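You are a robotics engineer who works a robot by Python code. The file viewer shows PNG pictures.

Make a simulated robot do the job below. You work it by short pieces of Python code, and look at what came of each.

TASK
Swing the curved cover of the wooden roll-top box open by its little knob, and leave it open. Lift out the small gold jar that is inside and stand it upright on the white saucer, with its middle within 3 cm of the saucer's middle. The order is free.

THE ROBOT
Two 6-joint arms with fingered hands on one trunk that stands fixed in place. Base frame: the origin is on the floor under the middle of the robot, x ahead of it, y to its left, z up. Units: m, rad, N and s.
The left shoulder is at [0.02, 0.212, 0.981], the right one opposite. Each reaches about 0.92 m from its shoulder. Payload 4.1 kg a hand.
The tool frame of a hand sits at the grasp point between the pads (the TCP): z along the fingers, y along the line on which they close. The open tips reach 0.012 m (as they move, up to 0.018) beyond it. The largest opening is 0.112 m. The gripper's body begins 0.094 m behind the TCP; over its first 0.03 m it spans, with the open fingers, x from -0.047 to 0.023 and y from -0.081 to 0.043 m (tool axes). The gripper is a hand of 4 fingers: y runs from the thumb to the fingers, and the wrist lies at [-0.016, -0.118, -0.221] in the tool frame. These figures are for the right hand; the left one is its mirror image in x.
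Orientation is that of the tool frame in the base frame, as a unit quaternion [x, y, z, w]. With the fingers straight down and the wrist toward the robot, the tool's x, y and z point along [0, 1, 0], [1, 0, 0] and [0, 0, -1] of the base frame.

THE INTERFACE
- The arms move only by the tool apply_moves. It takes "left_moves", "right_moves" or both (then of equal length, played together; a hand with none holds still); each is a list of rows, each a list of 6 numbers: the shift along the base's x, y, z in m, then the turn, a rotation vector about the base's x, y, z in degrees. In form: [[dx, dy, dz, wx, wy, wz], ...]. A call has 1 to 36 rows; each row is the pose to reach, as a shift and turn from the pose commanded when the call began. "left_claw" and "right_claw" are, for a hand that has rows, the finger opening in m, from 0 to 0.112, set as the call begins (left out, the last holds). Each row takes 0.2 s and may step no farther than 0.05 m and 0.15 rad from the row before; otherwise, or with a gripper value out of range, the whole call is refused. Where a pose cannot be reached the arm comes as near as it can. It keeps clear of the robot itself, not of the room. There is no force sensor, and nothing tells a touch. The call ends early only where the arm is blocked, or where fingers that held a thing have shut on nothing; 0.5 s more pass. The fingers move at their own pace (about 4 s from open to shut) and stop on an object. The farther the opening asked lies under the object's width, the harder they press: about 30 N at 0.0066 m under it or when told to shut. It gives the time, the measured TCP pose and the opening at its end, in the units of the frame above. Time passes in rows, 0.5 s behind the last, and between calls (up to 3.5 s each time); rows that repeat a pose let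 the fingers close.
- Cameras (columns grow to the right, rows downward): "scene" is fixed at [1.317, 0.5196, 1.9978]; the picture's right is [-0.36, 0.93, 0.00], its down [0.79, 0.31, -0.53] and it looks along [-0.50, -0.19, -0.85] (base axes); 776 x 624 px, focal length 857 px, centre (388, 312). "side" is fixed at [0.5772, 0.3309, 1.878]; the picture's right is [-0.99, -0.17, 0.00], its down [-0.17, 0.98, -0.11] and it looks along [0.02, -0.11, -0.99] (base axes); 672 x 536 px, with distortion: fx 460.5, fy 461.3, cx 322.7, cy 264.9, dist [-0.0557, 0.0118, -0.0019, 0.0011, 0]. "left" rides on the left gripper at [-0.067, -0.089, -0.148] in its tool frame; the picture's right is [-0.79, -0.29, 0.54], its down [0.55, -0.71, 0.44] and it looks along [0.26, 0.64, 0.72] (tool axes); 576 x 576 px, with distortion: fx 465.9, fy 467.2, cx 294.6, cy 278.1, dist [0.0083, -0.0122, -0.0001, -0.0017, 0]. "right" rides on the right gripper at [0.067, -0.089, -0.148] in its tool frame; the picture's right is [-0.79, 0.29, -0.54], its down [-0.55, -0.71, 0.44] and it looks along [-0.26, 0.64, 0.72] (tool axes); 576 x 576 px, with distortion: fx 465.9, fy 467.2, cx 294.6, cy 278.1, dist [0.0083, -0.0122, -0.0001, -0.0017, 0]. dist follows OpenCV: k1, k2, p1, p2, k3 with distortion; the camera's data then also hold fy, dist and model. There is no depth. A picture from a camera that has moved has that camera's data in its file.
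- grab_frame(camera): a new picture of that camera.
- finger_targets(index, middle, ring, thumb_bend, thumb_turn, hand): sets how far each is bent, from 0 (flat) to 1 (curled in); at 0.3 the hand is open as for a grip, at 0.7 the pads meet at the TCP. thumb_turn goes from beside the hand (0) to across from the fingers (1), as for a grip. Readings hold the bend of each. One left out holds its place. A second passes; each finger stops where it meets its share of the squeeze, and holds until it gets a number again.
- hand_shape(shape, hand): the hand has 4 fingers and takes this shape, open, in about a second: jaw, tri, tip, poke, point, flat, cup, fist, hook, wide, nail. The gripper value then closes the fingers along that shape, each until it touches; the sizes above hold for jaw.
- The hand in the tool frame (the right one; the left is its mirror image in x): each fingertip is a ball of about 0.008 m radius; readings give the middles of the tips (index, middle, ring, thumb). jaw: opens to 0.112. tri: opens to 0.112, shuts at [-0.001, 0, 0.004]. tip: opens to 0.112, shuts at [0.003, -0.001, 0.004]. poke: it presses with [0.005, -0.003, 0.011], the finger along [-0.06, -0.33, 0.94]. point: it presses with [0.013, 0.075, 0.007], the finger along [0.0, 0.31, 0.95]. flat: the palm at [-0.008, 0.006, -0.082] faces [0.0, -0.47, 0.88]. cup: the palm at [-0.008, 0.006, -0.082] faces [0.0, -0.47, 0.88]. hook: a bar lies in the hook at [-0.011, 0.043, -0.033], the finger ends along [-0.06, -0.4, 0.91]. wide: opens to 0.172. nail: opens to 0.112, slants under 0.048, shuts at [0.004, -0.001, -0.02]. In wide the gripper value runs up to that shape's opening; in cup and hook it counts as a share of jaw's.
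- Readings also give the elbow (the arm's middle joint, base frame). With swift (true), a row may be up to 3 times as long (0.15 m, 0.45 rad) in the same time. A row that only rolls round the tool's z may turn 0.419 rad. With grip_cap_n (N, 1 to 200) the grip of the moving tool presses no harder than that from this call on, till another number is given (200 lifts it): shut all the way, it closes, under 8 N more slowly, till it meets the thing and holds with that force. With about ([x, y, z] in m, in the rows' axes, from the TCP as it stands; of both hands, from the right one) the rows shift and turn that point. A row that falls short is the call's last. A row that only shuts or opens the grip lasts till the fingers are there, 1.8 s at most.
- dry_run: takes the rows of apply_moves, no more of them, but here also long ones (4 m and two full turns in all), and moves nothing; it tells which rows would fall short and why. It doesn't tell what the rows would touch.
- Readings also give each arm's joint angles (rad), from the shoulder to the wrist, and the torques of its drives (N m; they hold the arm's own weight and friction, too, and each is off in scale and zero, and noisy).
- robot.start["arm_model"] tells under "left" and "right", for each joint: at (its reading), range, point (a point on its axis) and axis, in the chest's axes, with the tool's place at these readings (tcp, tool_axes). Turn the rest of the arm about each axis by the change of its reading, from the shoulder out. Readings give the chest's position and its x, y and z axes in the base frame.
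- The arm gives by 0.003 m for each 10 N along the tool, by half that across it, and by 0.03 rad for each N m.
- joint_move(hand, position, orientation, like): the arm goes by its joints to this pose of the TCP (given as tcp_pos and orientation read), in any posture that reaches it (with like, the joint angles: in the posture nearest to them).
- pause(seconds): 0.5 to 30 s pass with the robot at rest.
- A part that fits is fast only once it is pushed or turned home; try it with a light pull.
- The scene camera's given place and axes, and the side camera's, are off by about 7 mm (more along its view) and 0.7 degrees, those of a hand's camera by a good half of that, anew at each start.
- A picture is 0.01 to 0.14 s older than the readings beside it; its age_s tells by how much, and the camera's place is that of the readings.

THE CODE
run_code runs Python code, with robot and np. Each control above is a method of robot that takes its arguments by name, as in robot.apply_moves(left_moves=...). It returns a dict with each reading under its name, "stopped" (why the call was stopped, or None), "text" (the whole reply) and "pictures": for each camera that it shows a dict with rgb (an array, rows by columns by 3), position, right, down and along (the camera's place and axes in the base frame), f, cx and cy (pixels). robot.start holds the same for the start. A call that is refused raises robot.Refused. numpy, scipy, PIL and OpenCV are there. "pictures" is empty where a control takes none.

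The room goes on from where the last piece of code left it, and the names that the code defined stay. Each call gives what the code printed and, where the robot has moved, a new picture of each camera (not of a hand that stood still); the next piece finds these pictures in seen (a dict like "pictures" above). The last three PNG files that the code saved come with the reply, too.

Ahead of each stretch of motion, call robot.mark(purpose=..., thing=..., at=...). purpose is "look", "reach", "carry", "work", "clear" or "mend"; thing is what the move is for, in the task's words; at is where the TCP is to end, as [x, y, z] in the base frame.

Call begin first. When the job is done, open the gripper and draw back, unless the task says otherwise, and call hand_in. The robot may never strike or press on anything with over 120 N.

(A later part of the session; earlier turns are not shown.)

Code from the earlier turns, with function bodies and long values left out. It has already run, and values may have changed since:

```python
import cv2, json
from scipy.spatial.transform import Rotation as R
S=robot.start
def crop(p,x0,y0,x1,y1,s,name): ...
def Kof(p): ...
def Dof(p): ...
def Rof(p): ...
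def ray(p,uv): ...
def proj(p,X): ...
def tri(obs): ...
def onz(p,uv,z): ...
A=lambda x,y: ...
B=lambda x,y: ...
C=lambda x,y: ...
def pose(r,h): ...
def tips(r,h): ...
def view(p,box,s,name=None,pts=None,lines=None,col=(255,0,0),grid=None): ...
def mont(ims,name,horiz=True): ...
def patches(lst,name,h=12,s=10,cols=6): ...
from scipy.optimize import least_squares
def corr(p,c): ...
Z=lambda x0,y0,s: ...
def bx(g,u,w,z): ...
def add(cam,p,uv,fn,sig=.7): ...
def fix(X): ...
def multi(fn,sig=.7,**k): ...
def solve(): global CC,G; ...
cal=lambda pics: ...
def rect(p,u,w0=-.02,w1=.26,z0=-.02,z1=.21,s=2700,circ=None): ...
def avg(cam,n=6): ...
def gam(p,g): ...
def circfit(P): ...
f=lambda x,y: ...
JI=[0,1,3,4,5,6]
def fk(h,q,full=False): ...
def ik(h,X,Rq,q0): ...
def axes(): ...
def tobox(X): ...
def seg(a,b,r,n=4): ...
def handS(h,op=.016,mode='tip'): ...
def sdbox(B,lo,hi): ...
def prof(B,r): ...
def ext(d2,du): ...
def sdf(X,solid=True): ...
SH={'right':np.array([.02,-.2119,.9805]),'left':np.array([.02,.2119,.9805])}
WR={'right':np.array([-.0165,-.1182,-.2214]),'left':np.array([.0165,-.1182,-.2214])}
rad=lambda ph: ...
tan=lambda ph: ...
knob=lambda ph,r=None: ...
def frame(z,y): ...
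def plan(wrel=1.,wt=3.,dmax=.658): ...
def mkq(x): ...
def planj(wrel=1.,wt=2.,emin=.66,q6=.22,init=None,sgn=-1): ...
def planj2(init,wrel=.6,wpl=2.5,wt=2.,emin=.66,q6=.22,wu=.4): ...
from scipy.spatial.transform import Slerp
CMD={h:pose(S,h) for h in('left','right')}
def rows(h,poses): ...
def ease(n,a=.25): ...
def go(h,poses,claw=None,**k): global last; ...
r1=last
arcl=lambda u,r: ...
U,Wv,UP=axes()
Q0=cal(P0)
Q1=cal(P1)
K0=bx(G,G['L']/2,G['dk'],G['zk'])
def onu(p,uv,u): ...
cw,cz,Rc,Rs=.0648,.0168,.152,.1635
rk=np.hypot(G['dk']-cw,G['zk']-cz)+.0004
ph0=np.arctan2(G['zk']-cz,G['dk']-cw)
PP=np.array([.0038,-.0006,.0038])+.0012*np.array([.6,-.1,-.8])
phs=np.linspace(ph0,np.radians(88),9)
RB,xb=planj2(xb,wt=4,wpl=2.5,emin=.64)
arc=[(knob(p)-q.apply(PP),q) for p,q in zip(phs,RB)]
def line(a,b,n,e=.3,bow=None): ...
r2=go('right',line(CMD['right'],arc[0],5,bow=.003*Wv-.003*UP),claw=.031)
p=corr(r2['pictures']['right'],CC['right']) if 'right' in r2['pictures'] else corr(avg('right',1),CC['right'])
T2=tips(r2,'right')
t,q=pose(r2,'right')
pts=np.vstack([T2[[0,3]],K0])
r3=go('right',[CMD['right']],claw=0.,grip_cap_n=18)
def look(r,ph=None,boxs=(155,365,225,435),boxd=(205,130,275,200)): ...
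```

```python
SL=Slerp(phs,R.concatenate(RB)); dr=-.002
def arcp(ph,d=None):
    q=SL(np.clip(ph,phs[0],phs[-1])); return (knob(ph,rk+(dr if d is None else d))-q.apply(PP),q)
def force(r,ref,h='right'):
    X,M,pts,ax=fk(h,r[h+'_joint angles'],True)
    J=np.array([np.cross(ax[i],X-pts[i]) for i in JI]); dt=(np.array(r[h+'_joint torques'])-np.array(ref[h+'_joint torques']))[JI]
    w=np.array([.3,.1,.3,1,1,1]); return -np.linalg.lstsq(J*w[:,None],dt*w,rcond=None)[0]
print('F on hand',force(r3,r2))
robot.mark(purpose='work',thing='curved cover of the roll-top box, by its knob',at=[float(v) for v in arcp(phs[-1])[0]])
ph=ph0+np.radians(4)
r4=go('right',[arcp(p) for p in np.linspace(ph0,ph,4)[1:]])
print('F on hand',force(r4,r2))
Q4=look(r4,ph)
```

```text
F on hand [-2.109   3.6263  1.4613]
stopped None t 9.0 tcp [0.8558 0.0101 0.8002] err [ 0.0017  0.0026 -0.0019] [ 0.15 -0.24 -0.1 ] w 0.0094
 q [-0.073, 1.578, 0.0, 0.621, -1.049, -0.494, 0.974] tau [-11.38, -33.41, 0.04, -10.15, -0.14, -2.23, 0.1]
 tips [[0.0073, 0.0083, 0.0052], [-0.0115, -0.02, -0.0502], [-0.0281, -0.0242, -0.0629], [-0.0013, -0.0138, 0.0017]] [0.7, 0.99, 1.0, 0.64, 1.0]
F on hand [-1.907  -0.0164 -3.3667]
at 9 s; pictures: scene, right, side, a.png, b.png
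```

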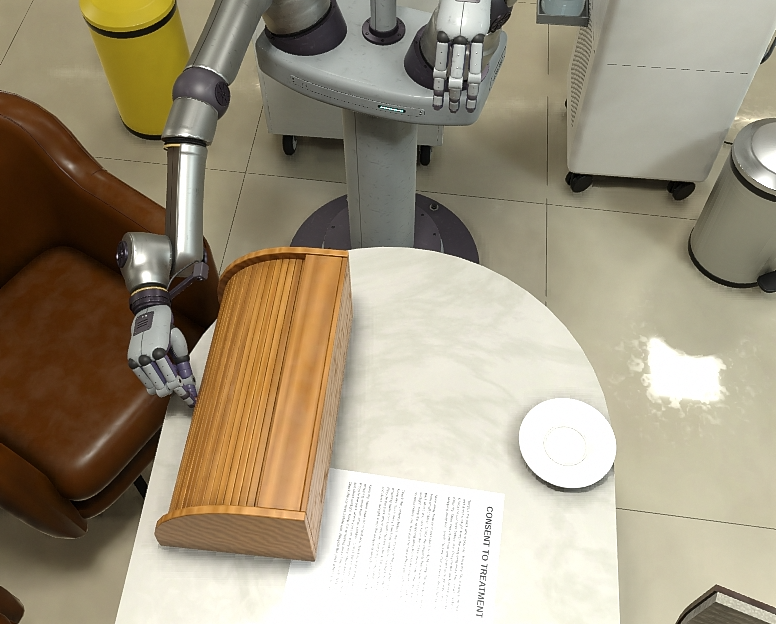

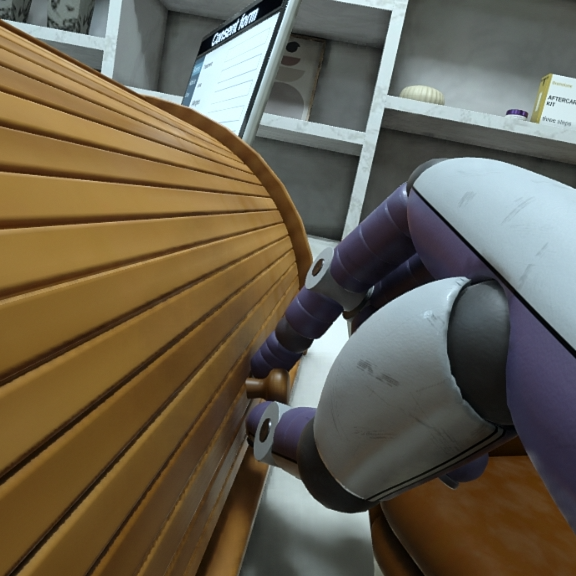

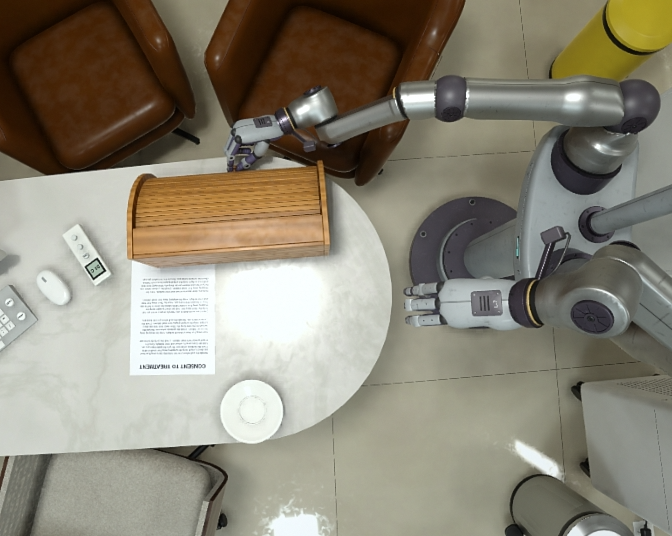

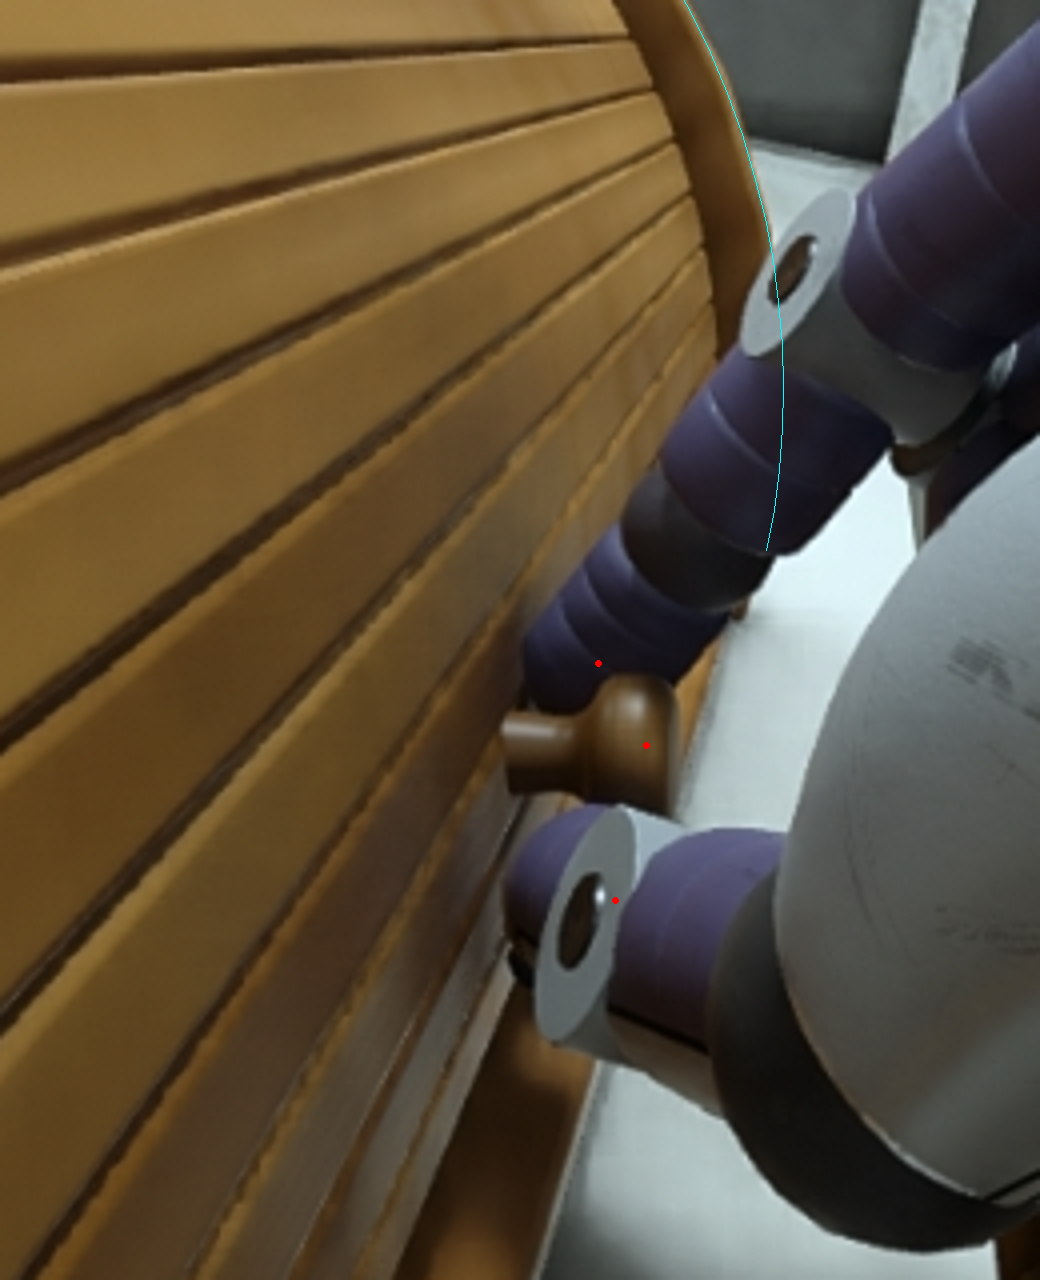

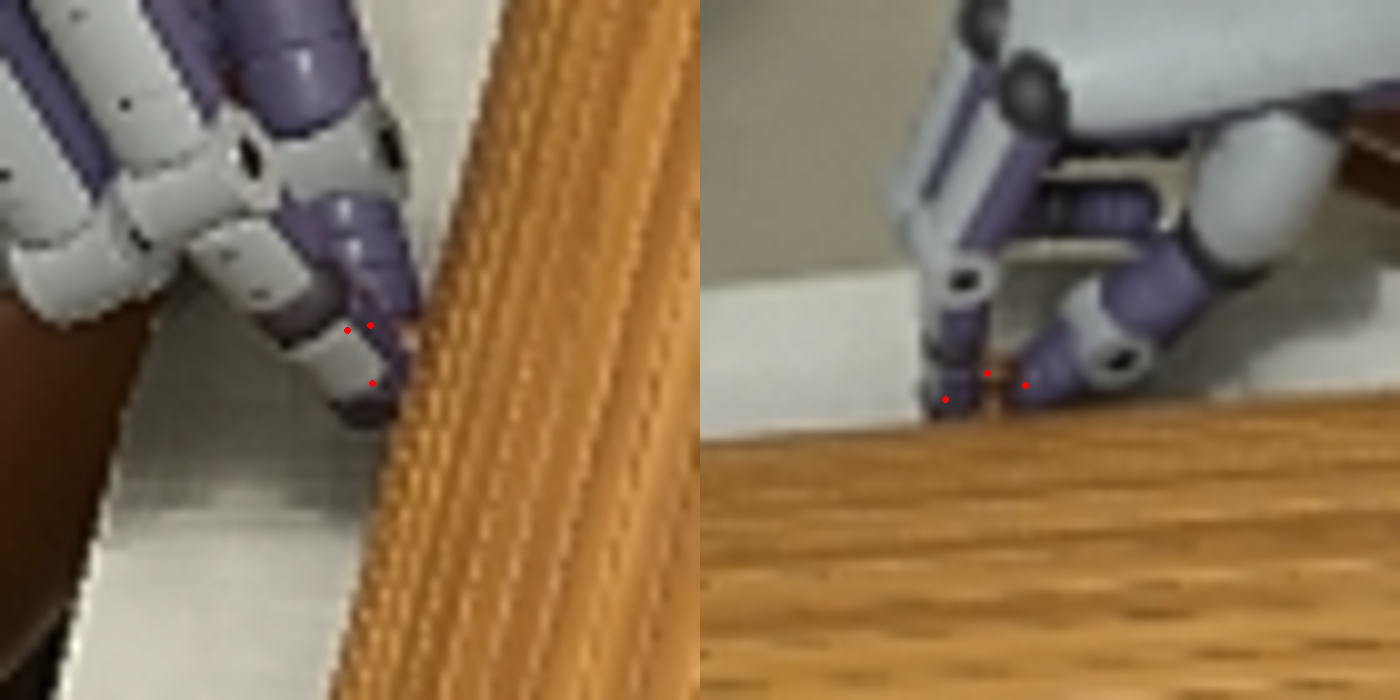

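```python
def swing(to,n):
    global ph
    r=go('right',[arcp(ph+(np.radians(to)-ph)*s) for s in ease(n,.2)]); ph=np.radians(to)
    F=force(r,r2); e=pose(r,'right')[0]-CMD['right'][0]; B_=np.stack([U,tan(ph),rad(ph)])
    print('F (u,tan,rad)',B_@F,'err',B_@e); return r
r5=swing(54,11)
Q5=look(r5,ph,(140,230,380,580),(110,100,340,290))
```

```text
stopped None t 11.7 tcp [0.84   0.0698 0.8968] err [ 0.0006  0.0009 -0.0006] [0.23 0.12 0.08] w 0.0089
 q [-0.188, 1.389, 0.0, 0.712, -1.522, -0.372, 0.89] tau [-11.61, -35.89, -0.3, -11.85, 0.65, -1.85, 0.21]
 tips [[0.0069, 0.0085, 0.005], [-0.0107, -0.0206, -0.0553], [-0.0281, -0.0242, -0.0629], [-0.0017, -0.0138, 0.0021]] [0.69, 1.0, 1.0, 0.64, 1.0]
F (u,tan,rad) [-6.9359 -3.1601 -5.46  ] err [ 0.0008  0.0002 -0.0009]
at 12 s; pictures: scene, right, side, a.png, b.png
```

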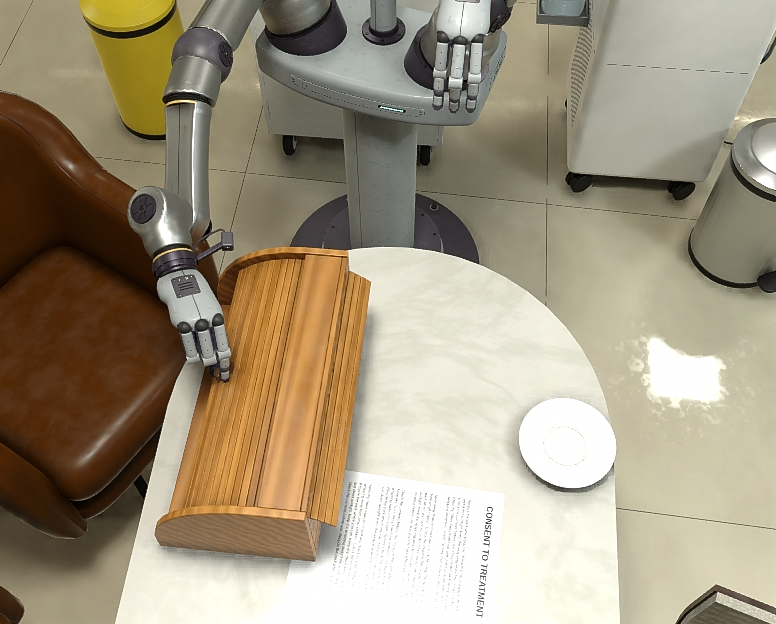

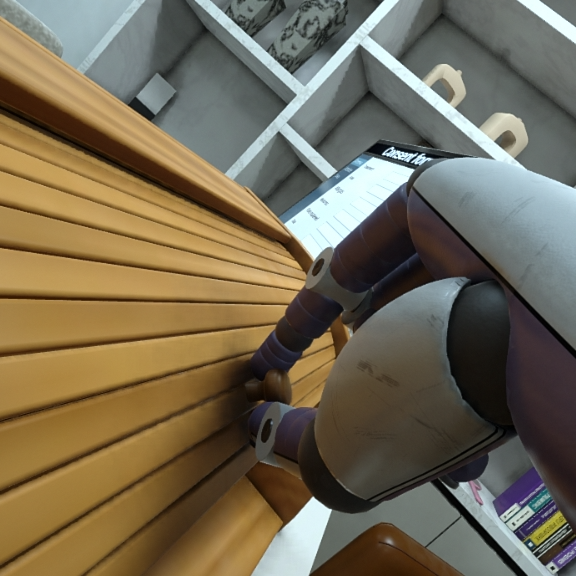

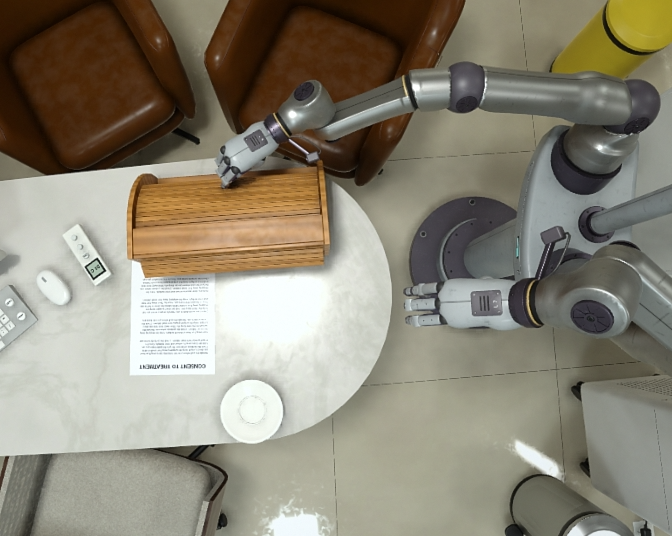

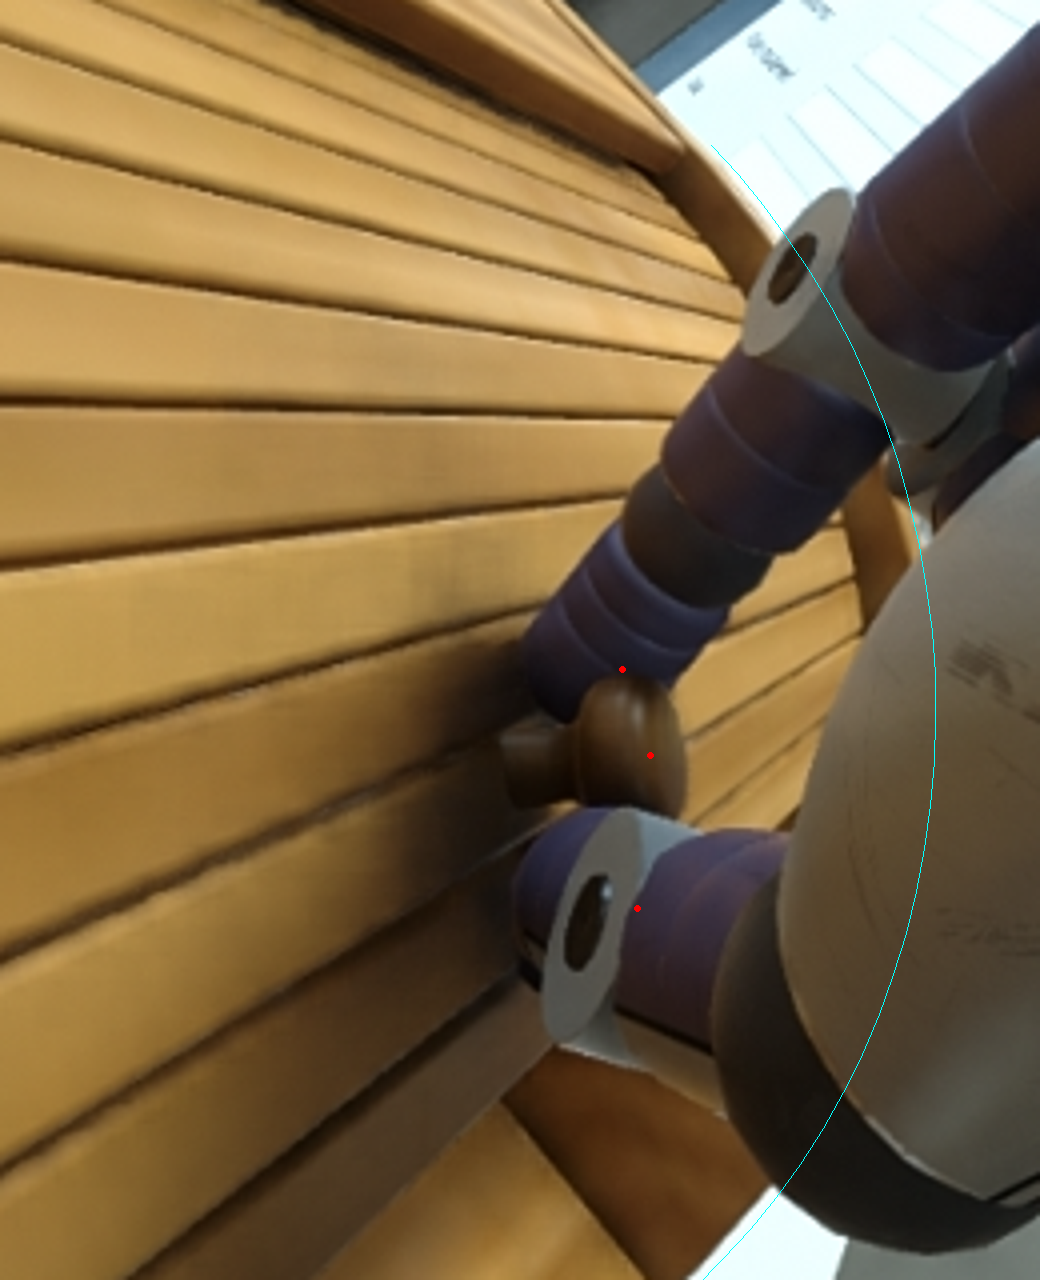

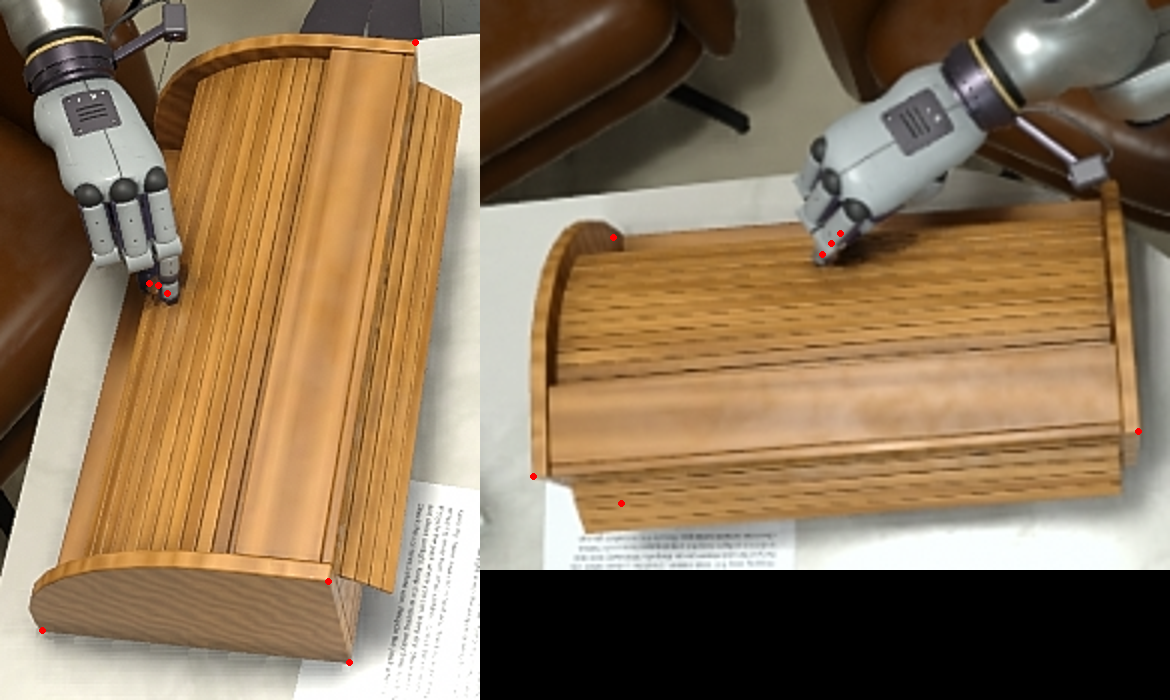

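```python
r6=swing(72,5)
e=(pose(r6,'right')[0]-CMD['right'][0])@tan(ph); F=force(r6,r5)@tan(ph); print(e,F)
if e>-.003 and F>-4 and r6['right_width']>.006:
    r7=swing(82.5,4); print(np.stack([U,tan(ph),rad(ph)])@force(r7,r6))
Q7=look(last,ph,(140,230,420,580),(110,100,340,310))
```

```text
stopped None t 13.2 tcp [0.8277 0.1155 0.9208] err [-0.0002  0.0019 -0.0006] [-0.04  0.11  0.32] w 0.0083
 q [-0.272, 1.374, 0.0, 0.688, -1.794, -0.269, 0.906] tau [-12.7, -37.45, 0.1, -13.01, 0.77, -1.3, 0.27]
 tips [[0.0069, 0.0085, 0.005], [-0.0107, -0.0206, -0.0553], [-0.0281, -0.0242, -0.0629], [-0.0015, -0.0148, 0.0019]] [0.68, 1.0, 1.0, 0.64, 1.0]
F (u,tan,rad) [-11.4057  -3.5013  -6.8723] err [ 0.0002  0.0016 -0.0012]
0.001598974722598216 -2.3168729151857024
stopped None t 14.4 tcp [0.8206 0.1447 0.9286] err [0.0001 0.0025 0.0002] [ 0.52 -0.14  0.3 ] w 0.0082
 q [-0.326, 1.382, 0.0, 0.679, -1.836, -0.213, 0.812] tau [-13.22, -35.14, 0.04, -11.44, 0.38, -1.08, 0.12]
 tips [[0.0069, 0.0085, 0.005], [-0.0107, -0.0206, -0.0553], [-0.0281, -0.0242, -0.0629], [0.001, -0.016, 0.0024]] [0.69, 1.0, 1.0, 0.64, 1.0]
F (u,tan,rad) [-18.9648  -4.9277  -2.359 ] err [ 0.0007  0.0024 -0.0001]
[-8.943  -2.6111  5.2304]
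at 14 s; pictures: scene, right, side, a.png, b.png
```

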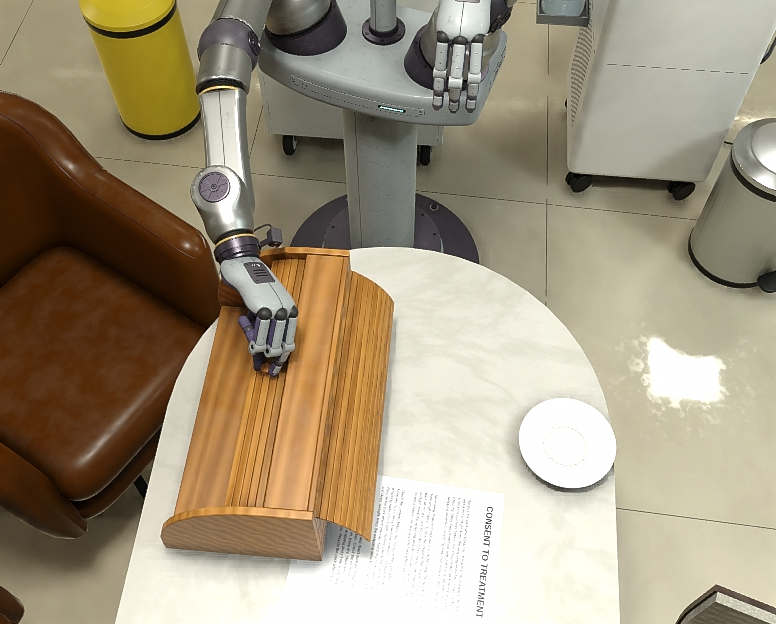

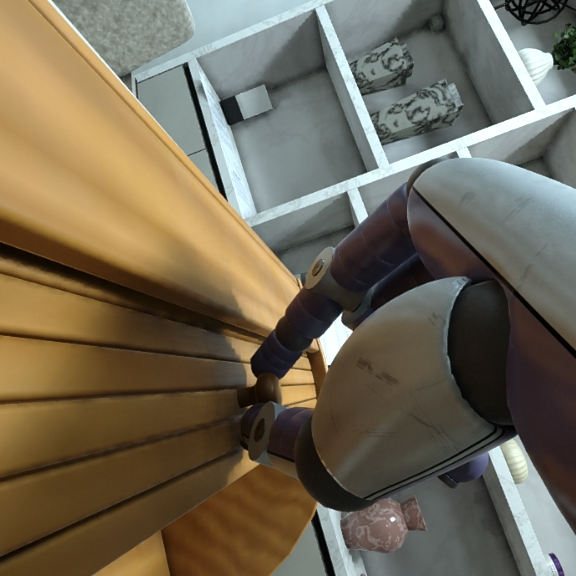

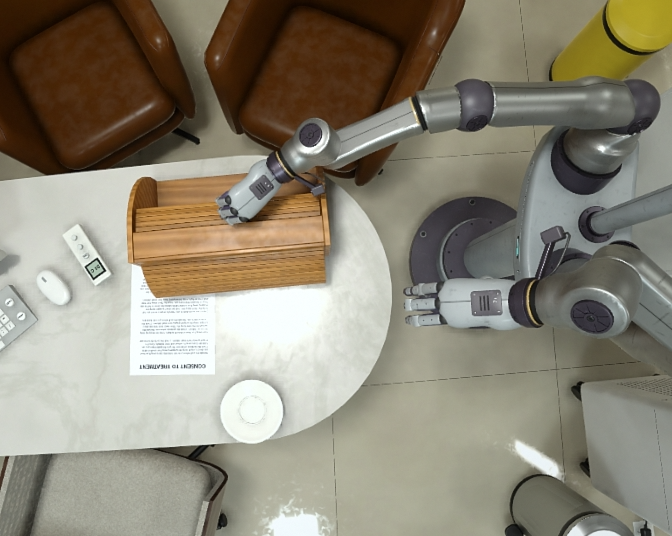

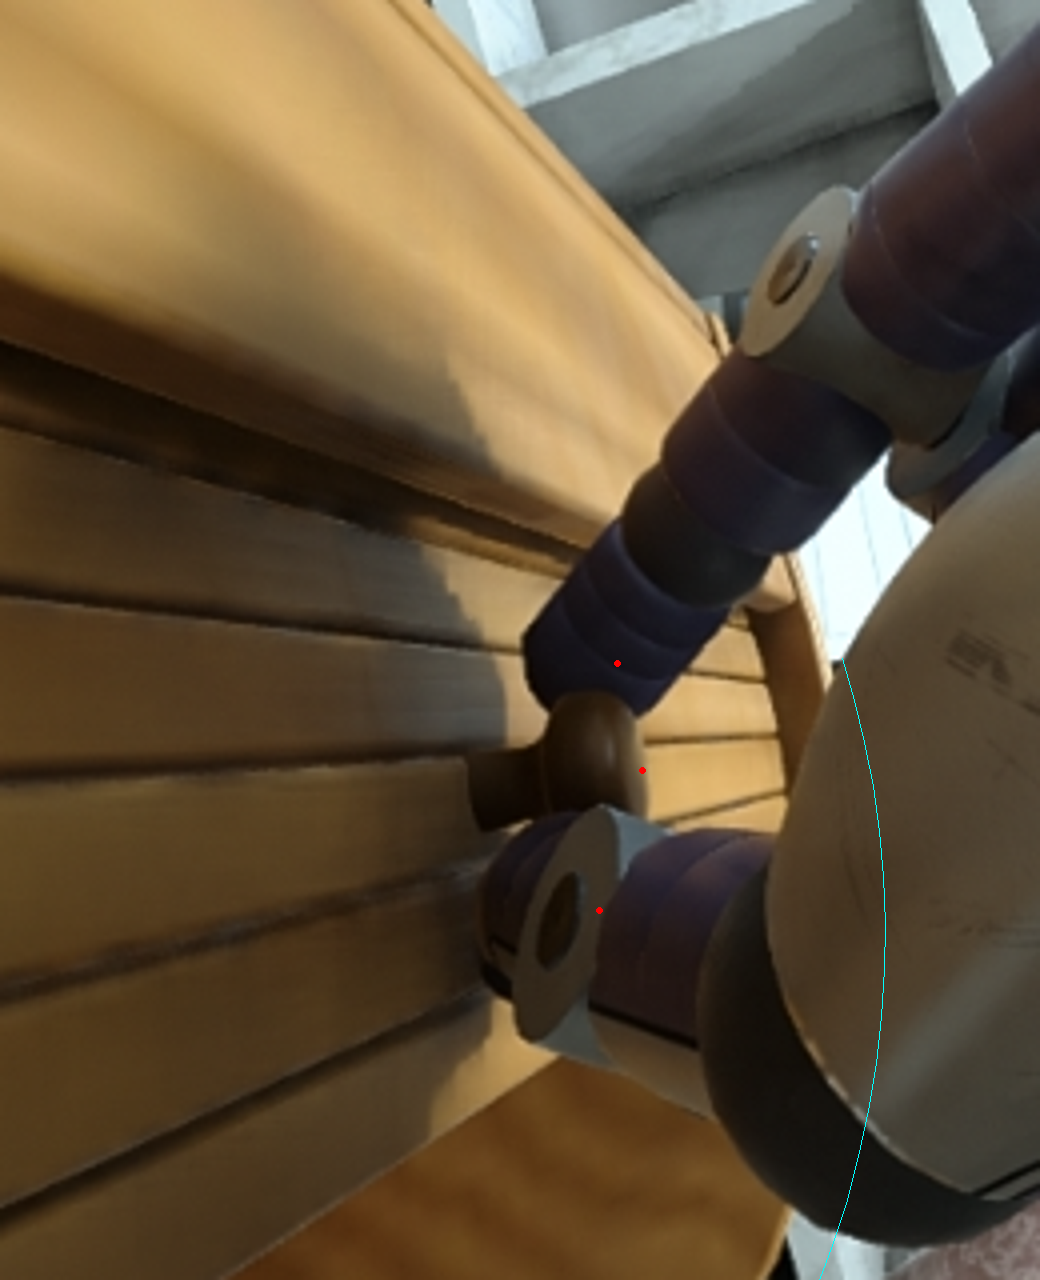

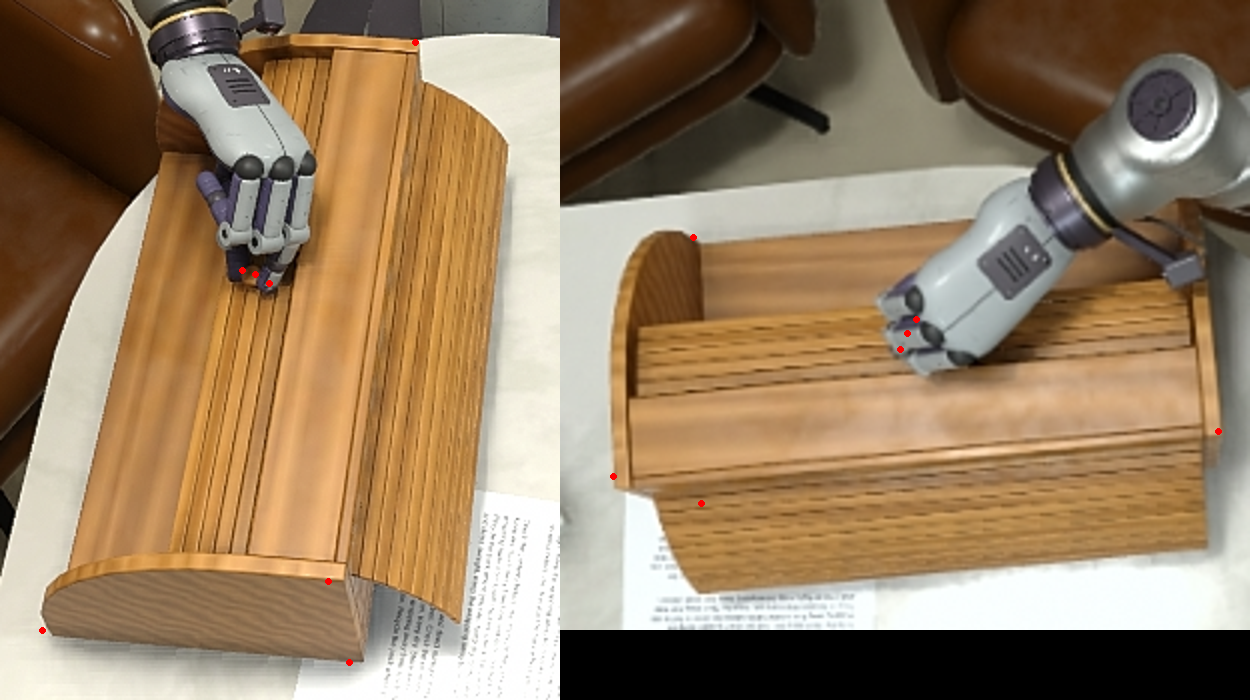

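```python
G0=dict(G); ph_open=np.radians(79.5)
z=Z(140,230,2); z2=Z(110,100,3)
ob=[(Q7['scene'],z(419,42),(0,0,G['H'])),(Q7['scene'],z(344,579),(G['L'],0,G['H'])),(Q7['scene'],z(362,661),(G['L'],0,0)),(Q7['scene'],z(54,634),(G['L'],G['D'],0)),(Q7['side'],z2(55,489),(G['L'],0,G['H'])),(Q7['side'],z2(662,434),(0,0,G['H']))]
def fitbox(ob):
    global U,Wv,UP
    f=lambda x:np.concatenate([proj(p,bx({**G,'ox':x[0],'oy':x[1],'yaw':x[2]},*b))[0]-uv for p,uv,b in ob])
    s=least_squares(f,[G['ox'],G['oy'],G['yaw']]); G.update(ox=s.x[0],oy=s.x[1],yaw=s.x[2]); U,Wv,UP=axes(); print(s.x,np.round(s.fun,1))
fitbox(ob)
c=np.array([bx(G,*b) for p,uv,b in ob]); print('moved',bx(G,.214,.11,0)-bx(G0,.214,.11,0),np.degrees(G['yaw']-G0['yaw']))
patches([(p,proj(p,bx(G,*b))[0]) for p,uv,b in ob],'a.png')
t,q=pose(r1,'right'); CAM={'right':(q.inv().apply(Q1['right']['position']-t),q.inv().as_matrix()@Rof(Q1['right']))}
t,q=pose(S,'left'); CAM['left']=(q.inv().apply(Q0['left']['position']-t),q.inv().as_matrix()@Rof(Q0['left']))
def vcam(h,t,q,rgb=None):
    p=dict(Q1['right'] if h=='right' else Q0['left']); p['position']=t+q.apply(CAM[h][0]); p['right'],p['down'],p['along']=(q.as_matrix()@CAM[h][1]).T; return p
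def ori(az,pitch,roll,h='right'):
    # wrist->TCP direction: azimuth in base (deg), pitch down, roll about it (0 = palm down)
    a,p=np.radians([az,pitch]); d=np.array([np.cos(a)*np.cos(p),np.sin(a)*np.cos(p),-np.sin(p)])
    return R.from_rotvec(d*np.radians(roll))*frame(d,UP)*frame(-WR[h],[0,1,0]).inv()
def boxlines():
    L=G['L'];ls=[arcl(.012,Rs),arcl(L-.012,Rs)]
    for w,z_ in[(.01,.011),(.225,.011),(.12,.155),(.12,.011)]: ls.append([bx(G,u,w,z_) for u in np.linspace(.012,L-.012,20)])
    for u in(.012,.1,.2,.3,L-.012): ls.append([bx(G,u,w,.011) for w in np.linspace(.01,.225,10)])
    return ls
ims=[]
for (u,w,z_,az,pi_,ro) in[(.17,.27,.17,55,35,0),(.17,.27,.17,55,30,35),(.17,.27,.15,55,25,70)]:
    t,q=bx(G,u,w,z_),ori(az,pi_,ro); p=vcam('right',t,q); print(ik('right',t,q,last['right_joint angles']),tobox(p['position']),np.degrees((q*CMD['right'][1].inv()).magnitude()))
    ims.append(view(p,(0,0,576,576),1,lines=boxlines()))
mont(ims,'b.png')
```

```text
[0.588  0.1762 0.2662] [ 0.1 -0.6 -0.5  0.3  0.4  0.2 -0.   0.1  0.4 -0.1 -0.   0.1]
moved [-0.0016  0.0055  0.    ] 0.921124155719987
(array([ 0.0185,  1.3617,  0.    ,  0.402 , -2.3433, -0.7991,  1.6334]), 0.0162028598232395) [[0.012  0.3008 0.26  ]] 28.687047782170385
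(array([ 0.0382,  1.3768,  0.    ,  0.4116, -2.303 , -0.7298,  2.1944]), 0.00960994906680083) [[0.0302 0.2984 0.2869]] 61.15452642523933
(array([ 0.0682,  1.4234,  0.    ,  0.4175, -2.2729, -0.7029,  2.7447]), 0.0033698450285739963) [[0.055  0.3224 0.2843]] 96.06571350528966
at 14 s; pictures: a.png, b.png
```

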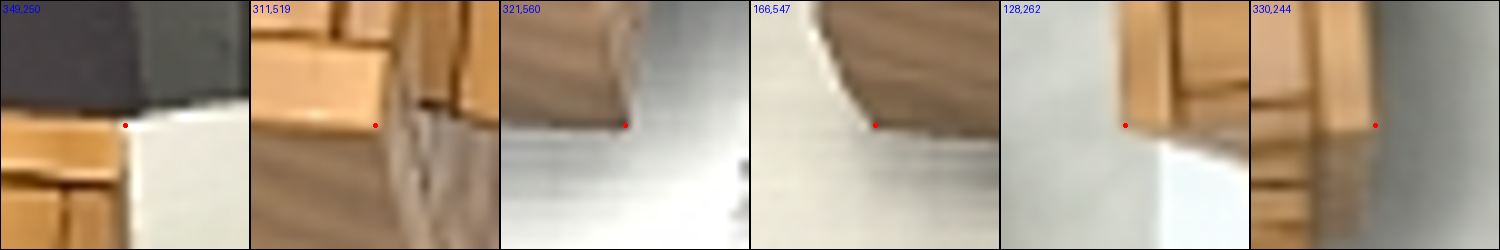

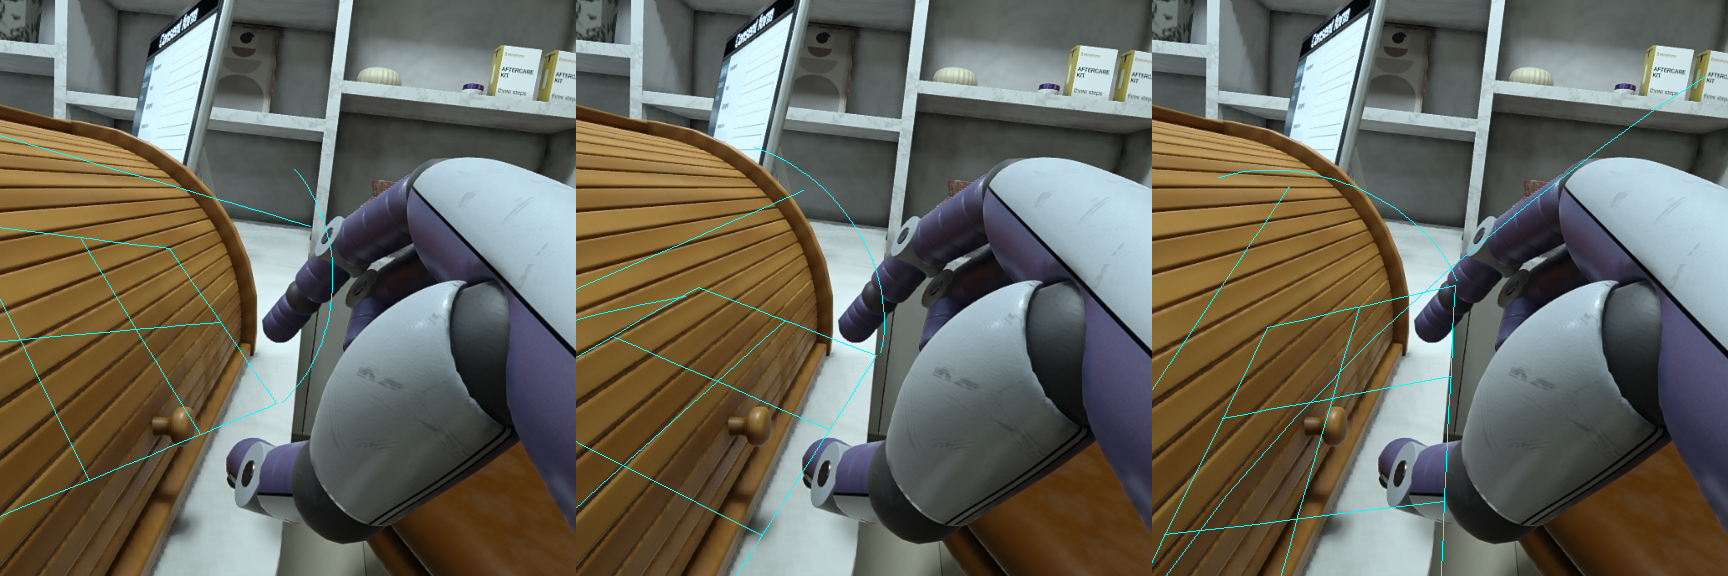

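```python
edge=ph_open-np.radians(12)
def sdfo(X):
    B=tobox(X); L=G['L']; dw,dz=B[:,1]-cw,B[:,2]-cz
    a=np.arctan2(dz,dw); a=np.where(a<-1.5,a+2*np.pi,a); ac=np.clip(a,edge,edge+np.radians(97))
    d2=np.hypot(dw-.1485*np.cos(ac),dz-.1485*np.sin(ac))-.004
    kn=np.linalg.norm(np.atleast_2d(X)-knob(ph_open),axis=1)-.008
    return np.min([sdf(X,False),ext(d2,np.abs(B[:,0]-L/2)-L/2),kn],0)
from matplotlib.path import Path as MP
hm=MP([(275,255),(330,205),(420,155),(576,150),(576,576),(175,576),(215,505),(280,455),(320,370),(310,290)])
FP=np.array([bx(G,u,w,.035) for u in np.arange(.05,.39,.03) for w in(.05,.085,.12)])
def vis(t,q):
    p=vcam('right',t,q); uv=proj(p,FP); ok=(uv>8).all(1)&(uv<568).all(1)&~hm.contains_points(uv)
    s_=np.linspace(0,.9,70)[:,None,None]; X=FP[None]*(1-s_)+p['position']*s_
    return ok&(sdfo(X.reshape(-1,3)).reshape(70,-1).min(0)>0)
HJ=handS('right',.112,'jaw'); out=[]
for u in(.04,.08,.12,.16):
  for w in(.27,.31):
    for z_ in(.09,.13,.17):
      for az in(50,60,70):
        for pi_ in(20,32):
          for ro in(0,30,60):
            t,q=bx(G,u,w,z_),ori(az,pi_,ro)
            if np.linalg.norm(t+q.apply(WR['right'])-SH['right'])>.652: continue
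            c=(sdfo(t+q.apply(HJ[:,:3]))-HJ[:,3]).min()
            if c<.025: continue
            out.append((vis(t,q).mean(),u,w,z_,az,pi_,ro,c))
out.sort(reverse=True); print(np.array(out[:20]))
view(gam(corr(avg('scene',3),CC['scene']),.7),(190,260,310,400),8,'a.png')
view(gam(corr(avg('side',3),CC['side']),.7),(200,140,340,230),9,'b.png')
view(avg('left',1),(250,0,576,330),3,'c.png')
```

```text
Traceback (most recent call last):
  File "code23", line 9, in <module>
    from matplotlib.path import Path as MP
ModuleNotFoundError: No module named 'matplotlib'
at 14 s; pictures: none, as the robot has not moved
```

```python
hm=np.zeros((576,576),np.uint8); cv2.fillPoly(hm,[np.array([(275,255),(330,205),(420,155),(576,150),(576,576),(175,576),(215,505),(280,455),(320,370),(310,290)])],1)
FP=np.array([bx(G,u,w,.035) for u in np.arange(.05,.39,.03) for w in(.05,.085,.12)])
def vis(t,q):
    p=vcam('right',t,q); uv=proj(p,FP); ii=np.clip(uv,0,575).astype(int); ok=(uv>8).all(1)&(uv<568).all(1)&(hm[ii[:,1],ii[:,0]]==0)
    s_=np.linspace(0,.9,70)[:,None,None]; X=FP[None]*(1-s_)+p['position']*s_
    return ok&(sdfo(X.reshape(-1,3)).reshape(70,-1).min(0)>0)
HJ=handS('right',.112,'jaw'); out=[]
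import itertools
for u,w,z_,az,pi_,ro in itertools.product((.04,.08,.12,.16),(.27,.31),(.09,.13,.17),(50,60,70),(20,32),(0,30,60)):
    t,q=bx(G,u,w,z_),ori(az,pi_,ro)
    if np.linalg.norm(t+q.apply(WR['right'])-SH['right'])>.652: continue
    c=(sdfo(t+q.apply(HJ[:,:3]))-HJ[:,3]).min()
    if c<.025: continue
    out.append((vis(t,q).mean(),u,w,z_,az,pi_,ro,c))
out.sort(reverse=True); print(np.array(out[:20]))
view(gam(corr(avg('scene',3),CC['scene']),.7),(190,260,310,400),8,'a.png')
view(gam(corr(avg('side',3),CC['side']),.7),(200,140,340,230),9,'b.png')
view(avg('left',1),(250,0,576,330),3,'c.png')
```

```text
[[ 0.9722  0.08    0.27    0.17   70.     32.     60.      0.0985]
 [ 0.9722  0.08    0.27    0.17   70.     20.     60.      0.0924]
 [ 0.9722  0.08    0.27    0.13   70.     32.     60.      0.0775]
 [ 0.9722  0.04    0.31    0.17   70.     32.     60.      0.1339]
 [ 0.9444  0.08    0.27    0.17   60.     32.     60.      0.0893]
 [ 0.9444  0.08    0.27    0.09   70.     20.     60.      0.058 ]
 [ 0.9444  0.04    0.31    0.13   70.     32.     60.      0.1149]
 [ 0.9444  0.04    0.31    0.13   70.     20.     60.      0.1114]
 [ 0.9444  0.04    0.27    0.17   70.     32.     60.      0.1011]
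 [ 0.9444  0.04    0.27    0.13   70.     32.     60.      0.0806]
 [ 0.9167  0.08    0.27    0.17   70.     32.      0.      0.1012]
 [ 0.9167  0.08    0.27    0.17   60.     20.     60.      0.083 ]
 [ 0.9167  0.08    0.27    0.13   70.     20.     60.      0.0726]
 [ 0.9167  0.08    0.27    0.09   70.     32.     60.      0.0614]
 [ 0.9167  0.04    0.31    0.17   70.     20.     60.      0.1286]
 [ 0.9167  0.04    0.31    0.17   60.     32.     60.      0.1248]
 [ 0.9167  0.04    0.31    0.17   60.     20.     60.      0.1192]
 [ 0.9167  0.04    0.31    0.09   70.     32.     60.      0.0749]
 [ 0.9167  0.04    0.31    0.09   70.     20.     60.      0.0732]
 [ 0.9167  0.04    0.27    0.17   60.     32.     60.      0.0926]]
at 14 s; pictures: a.png, b.png, c.png
```

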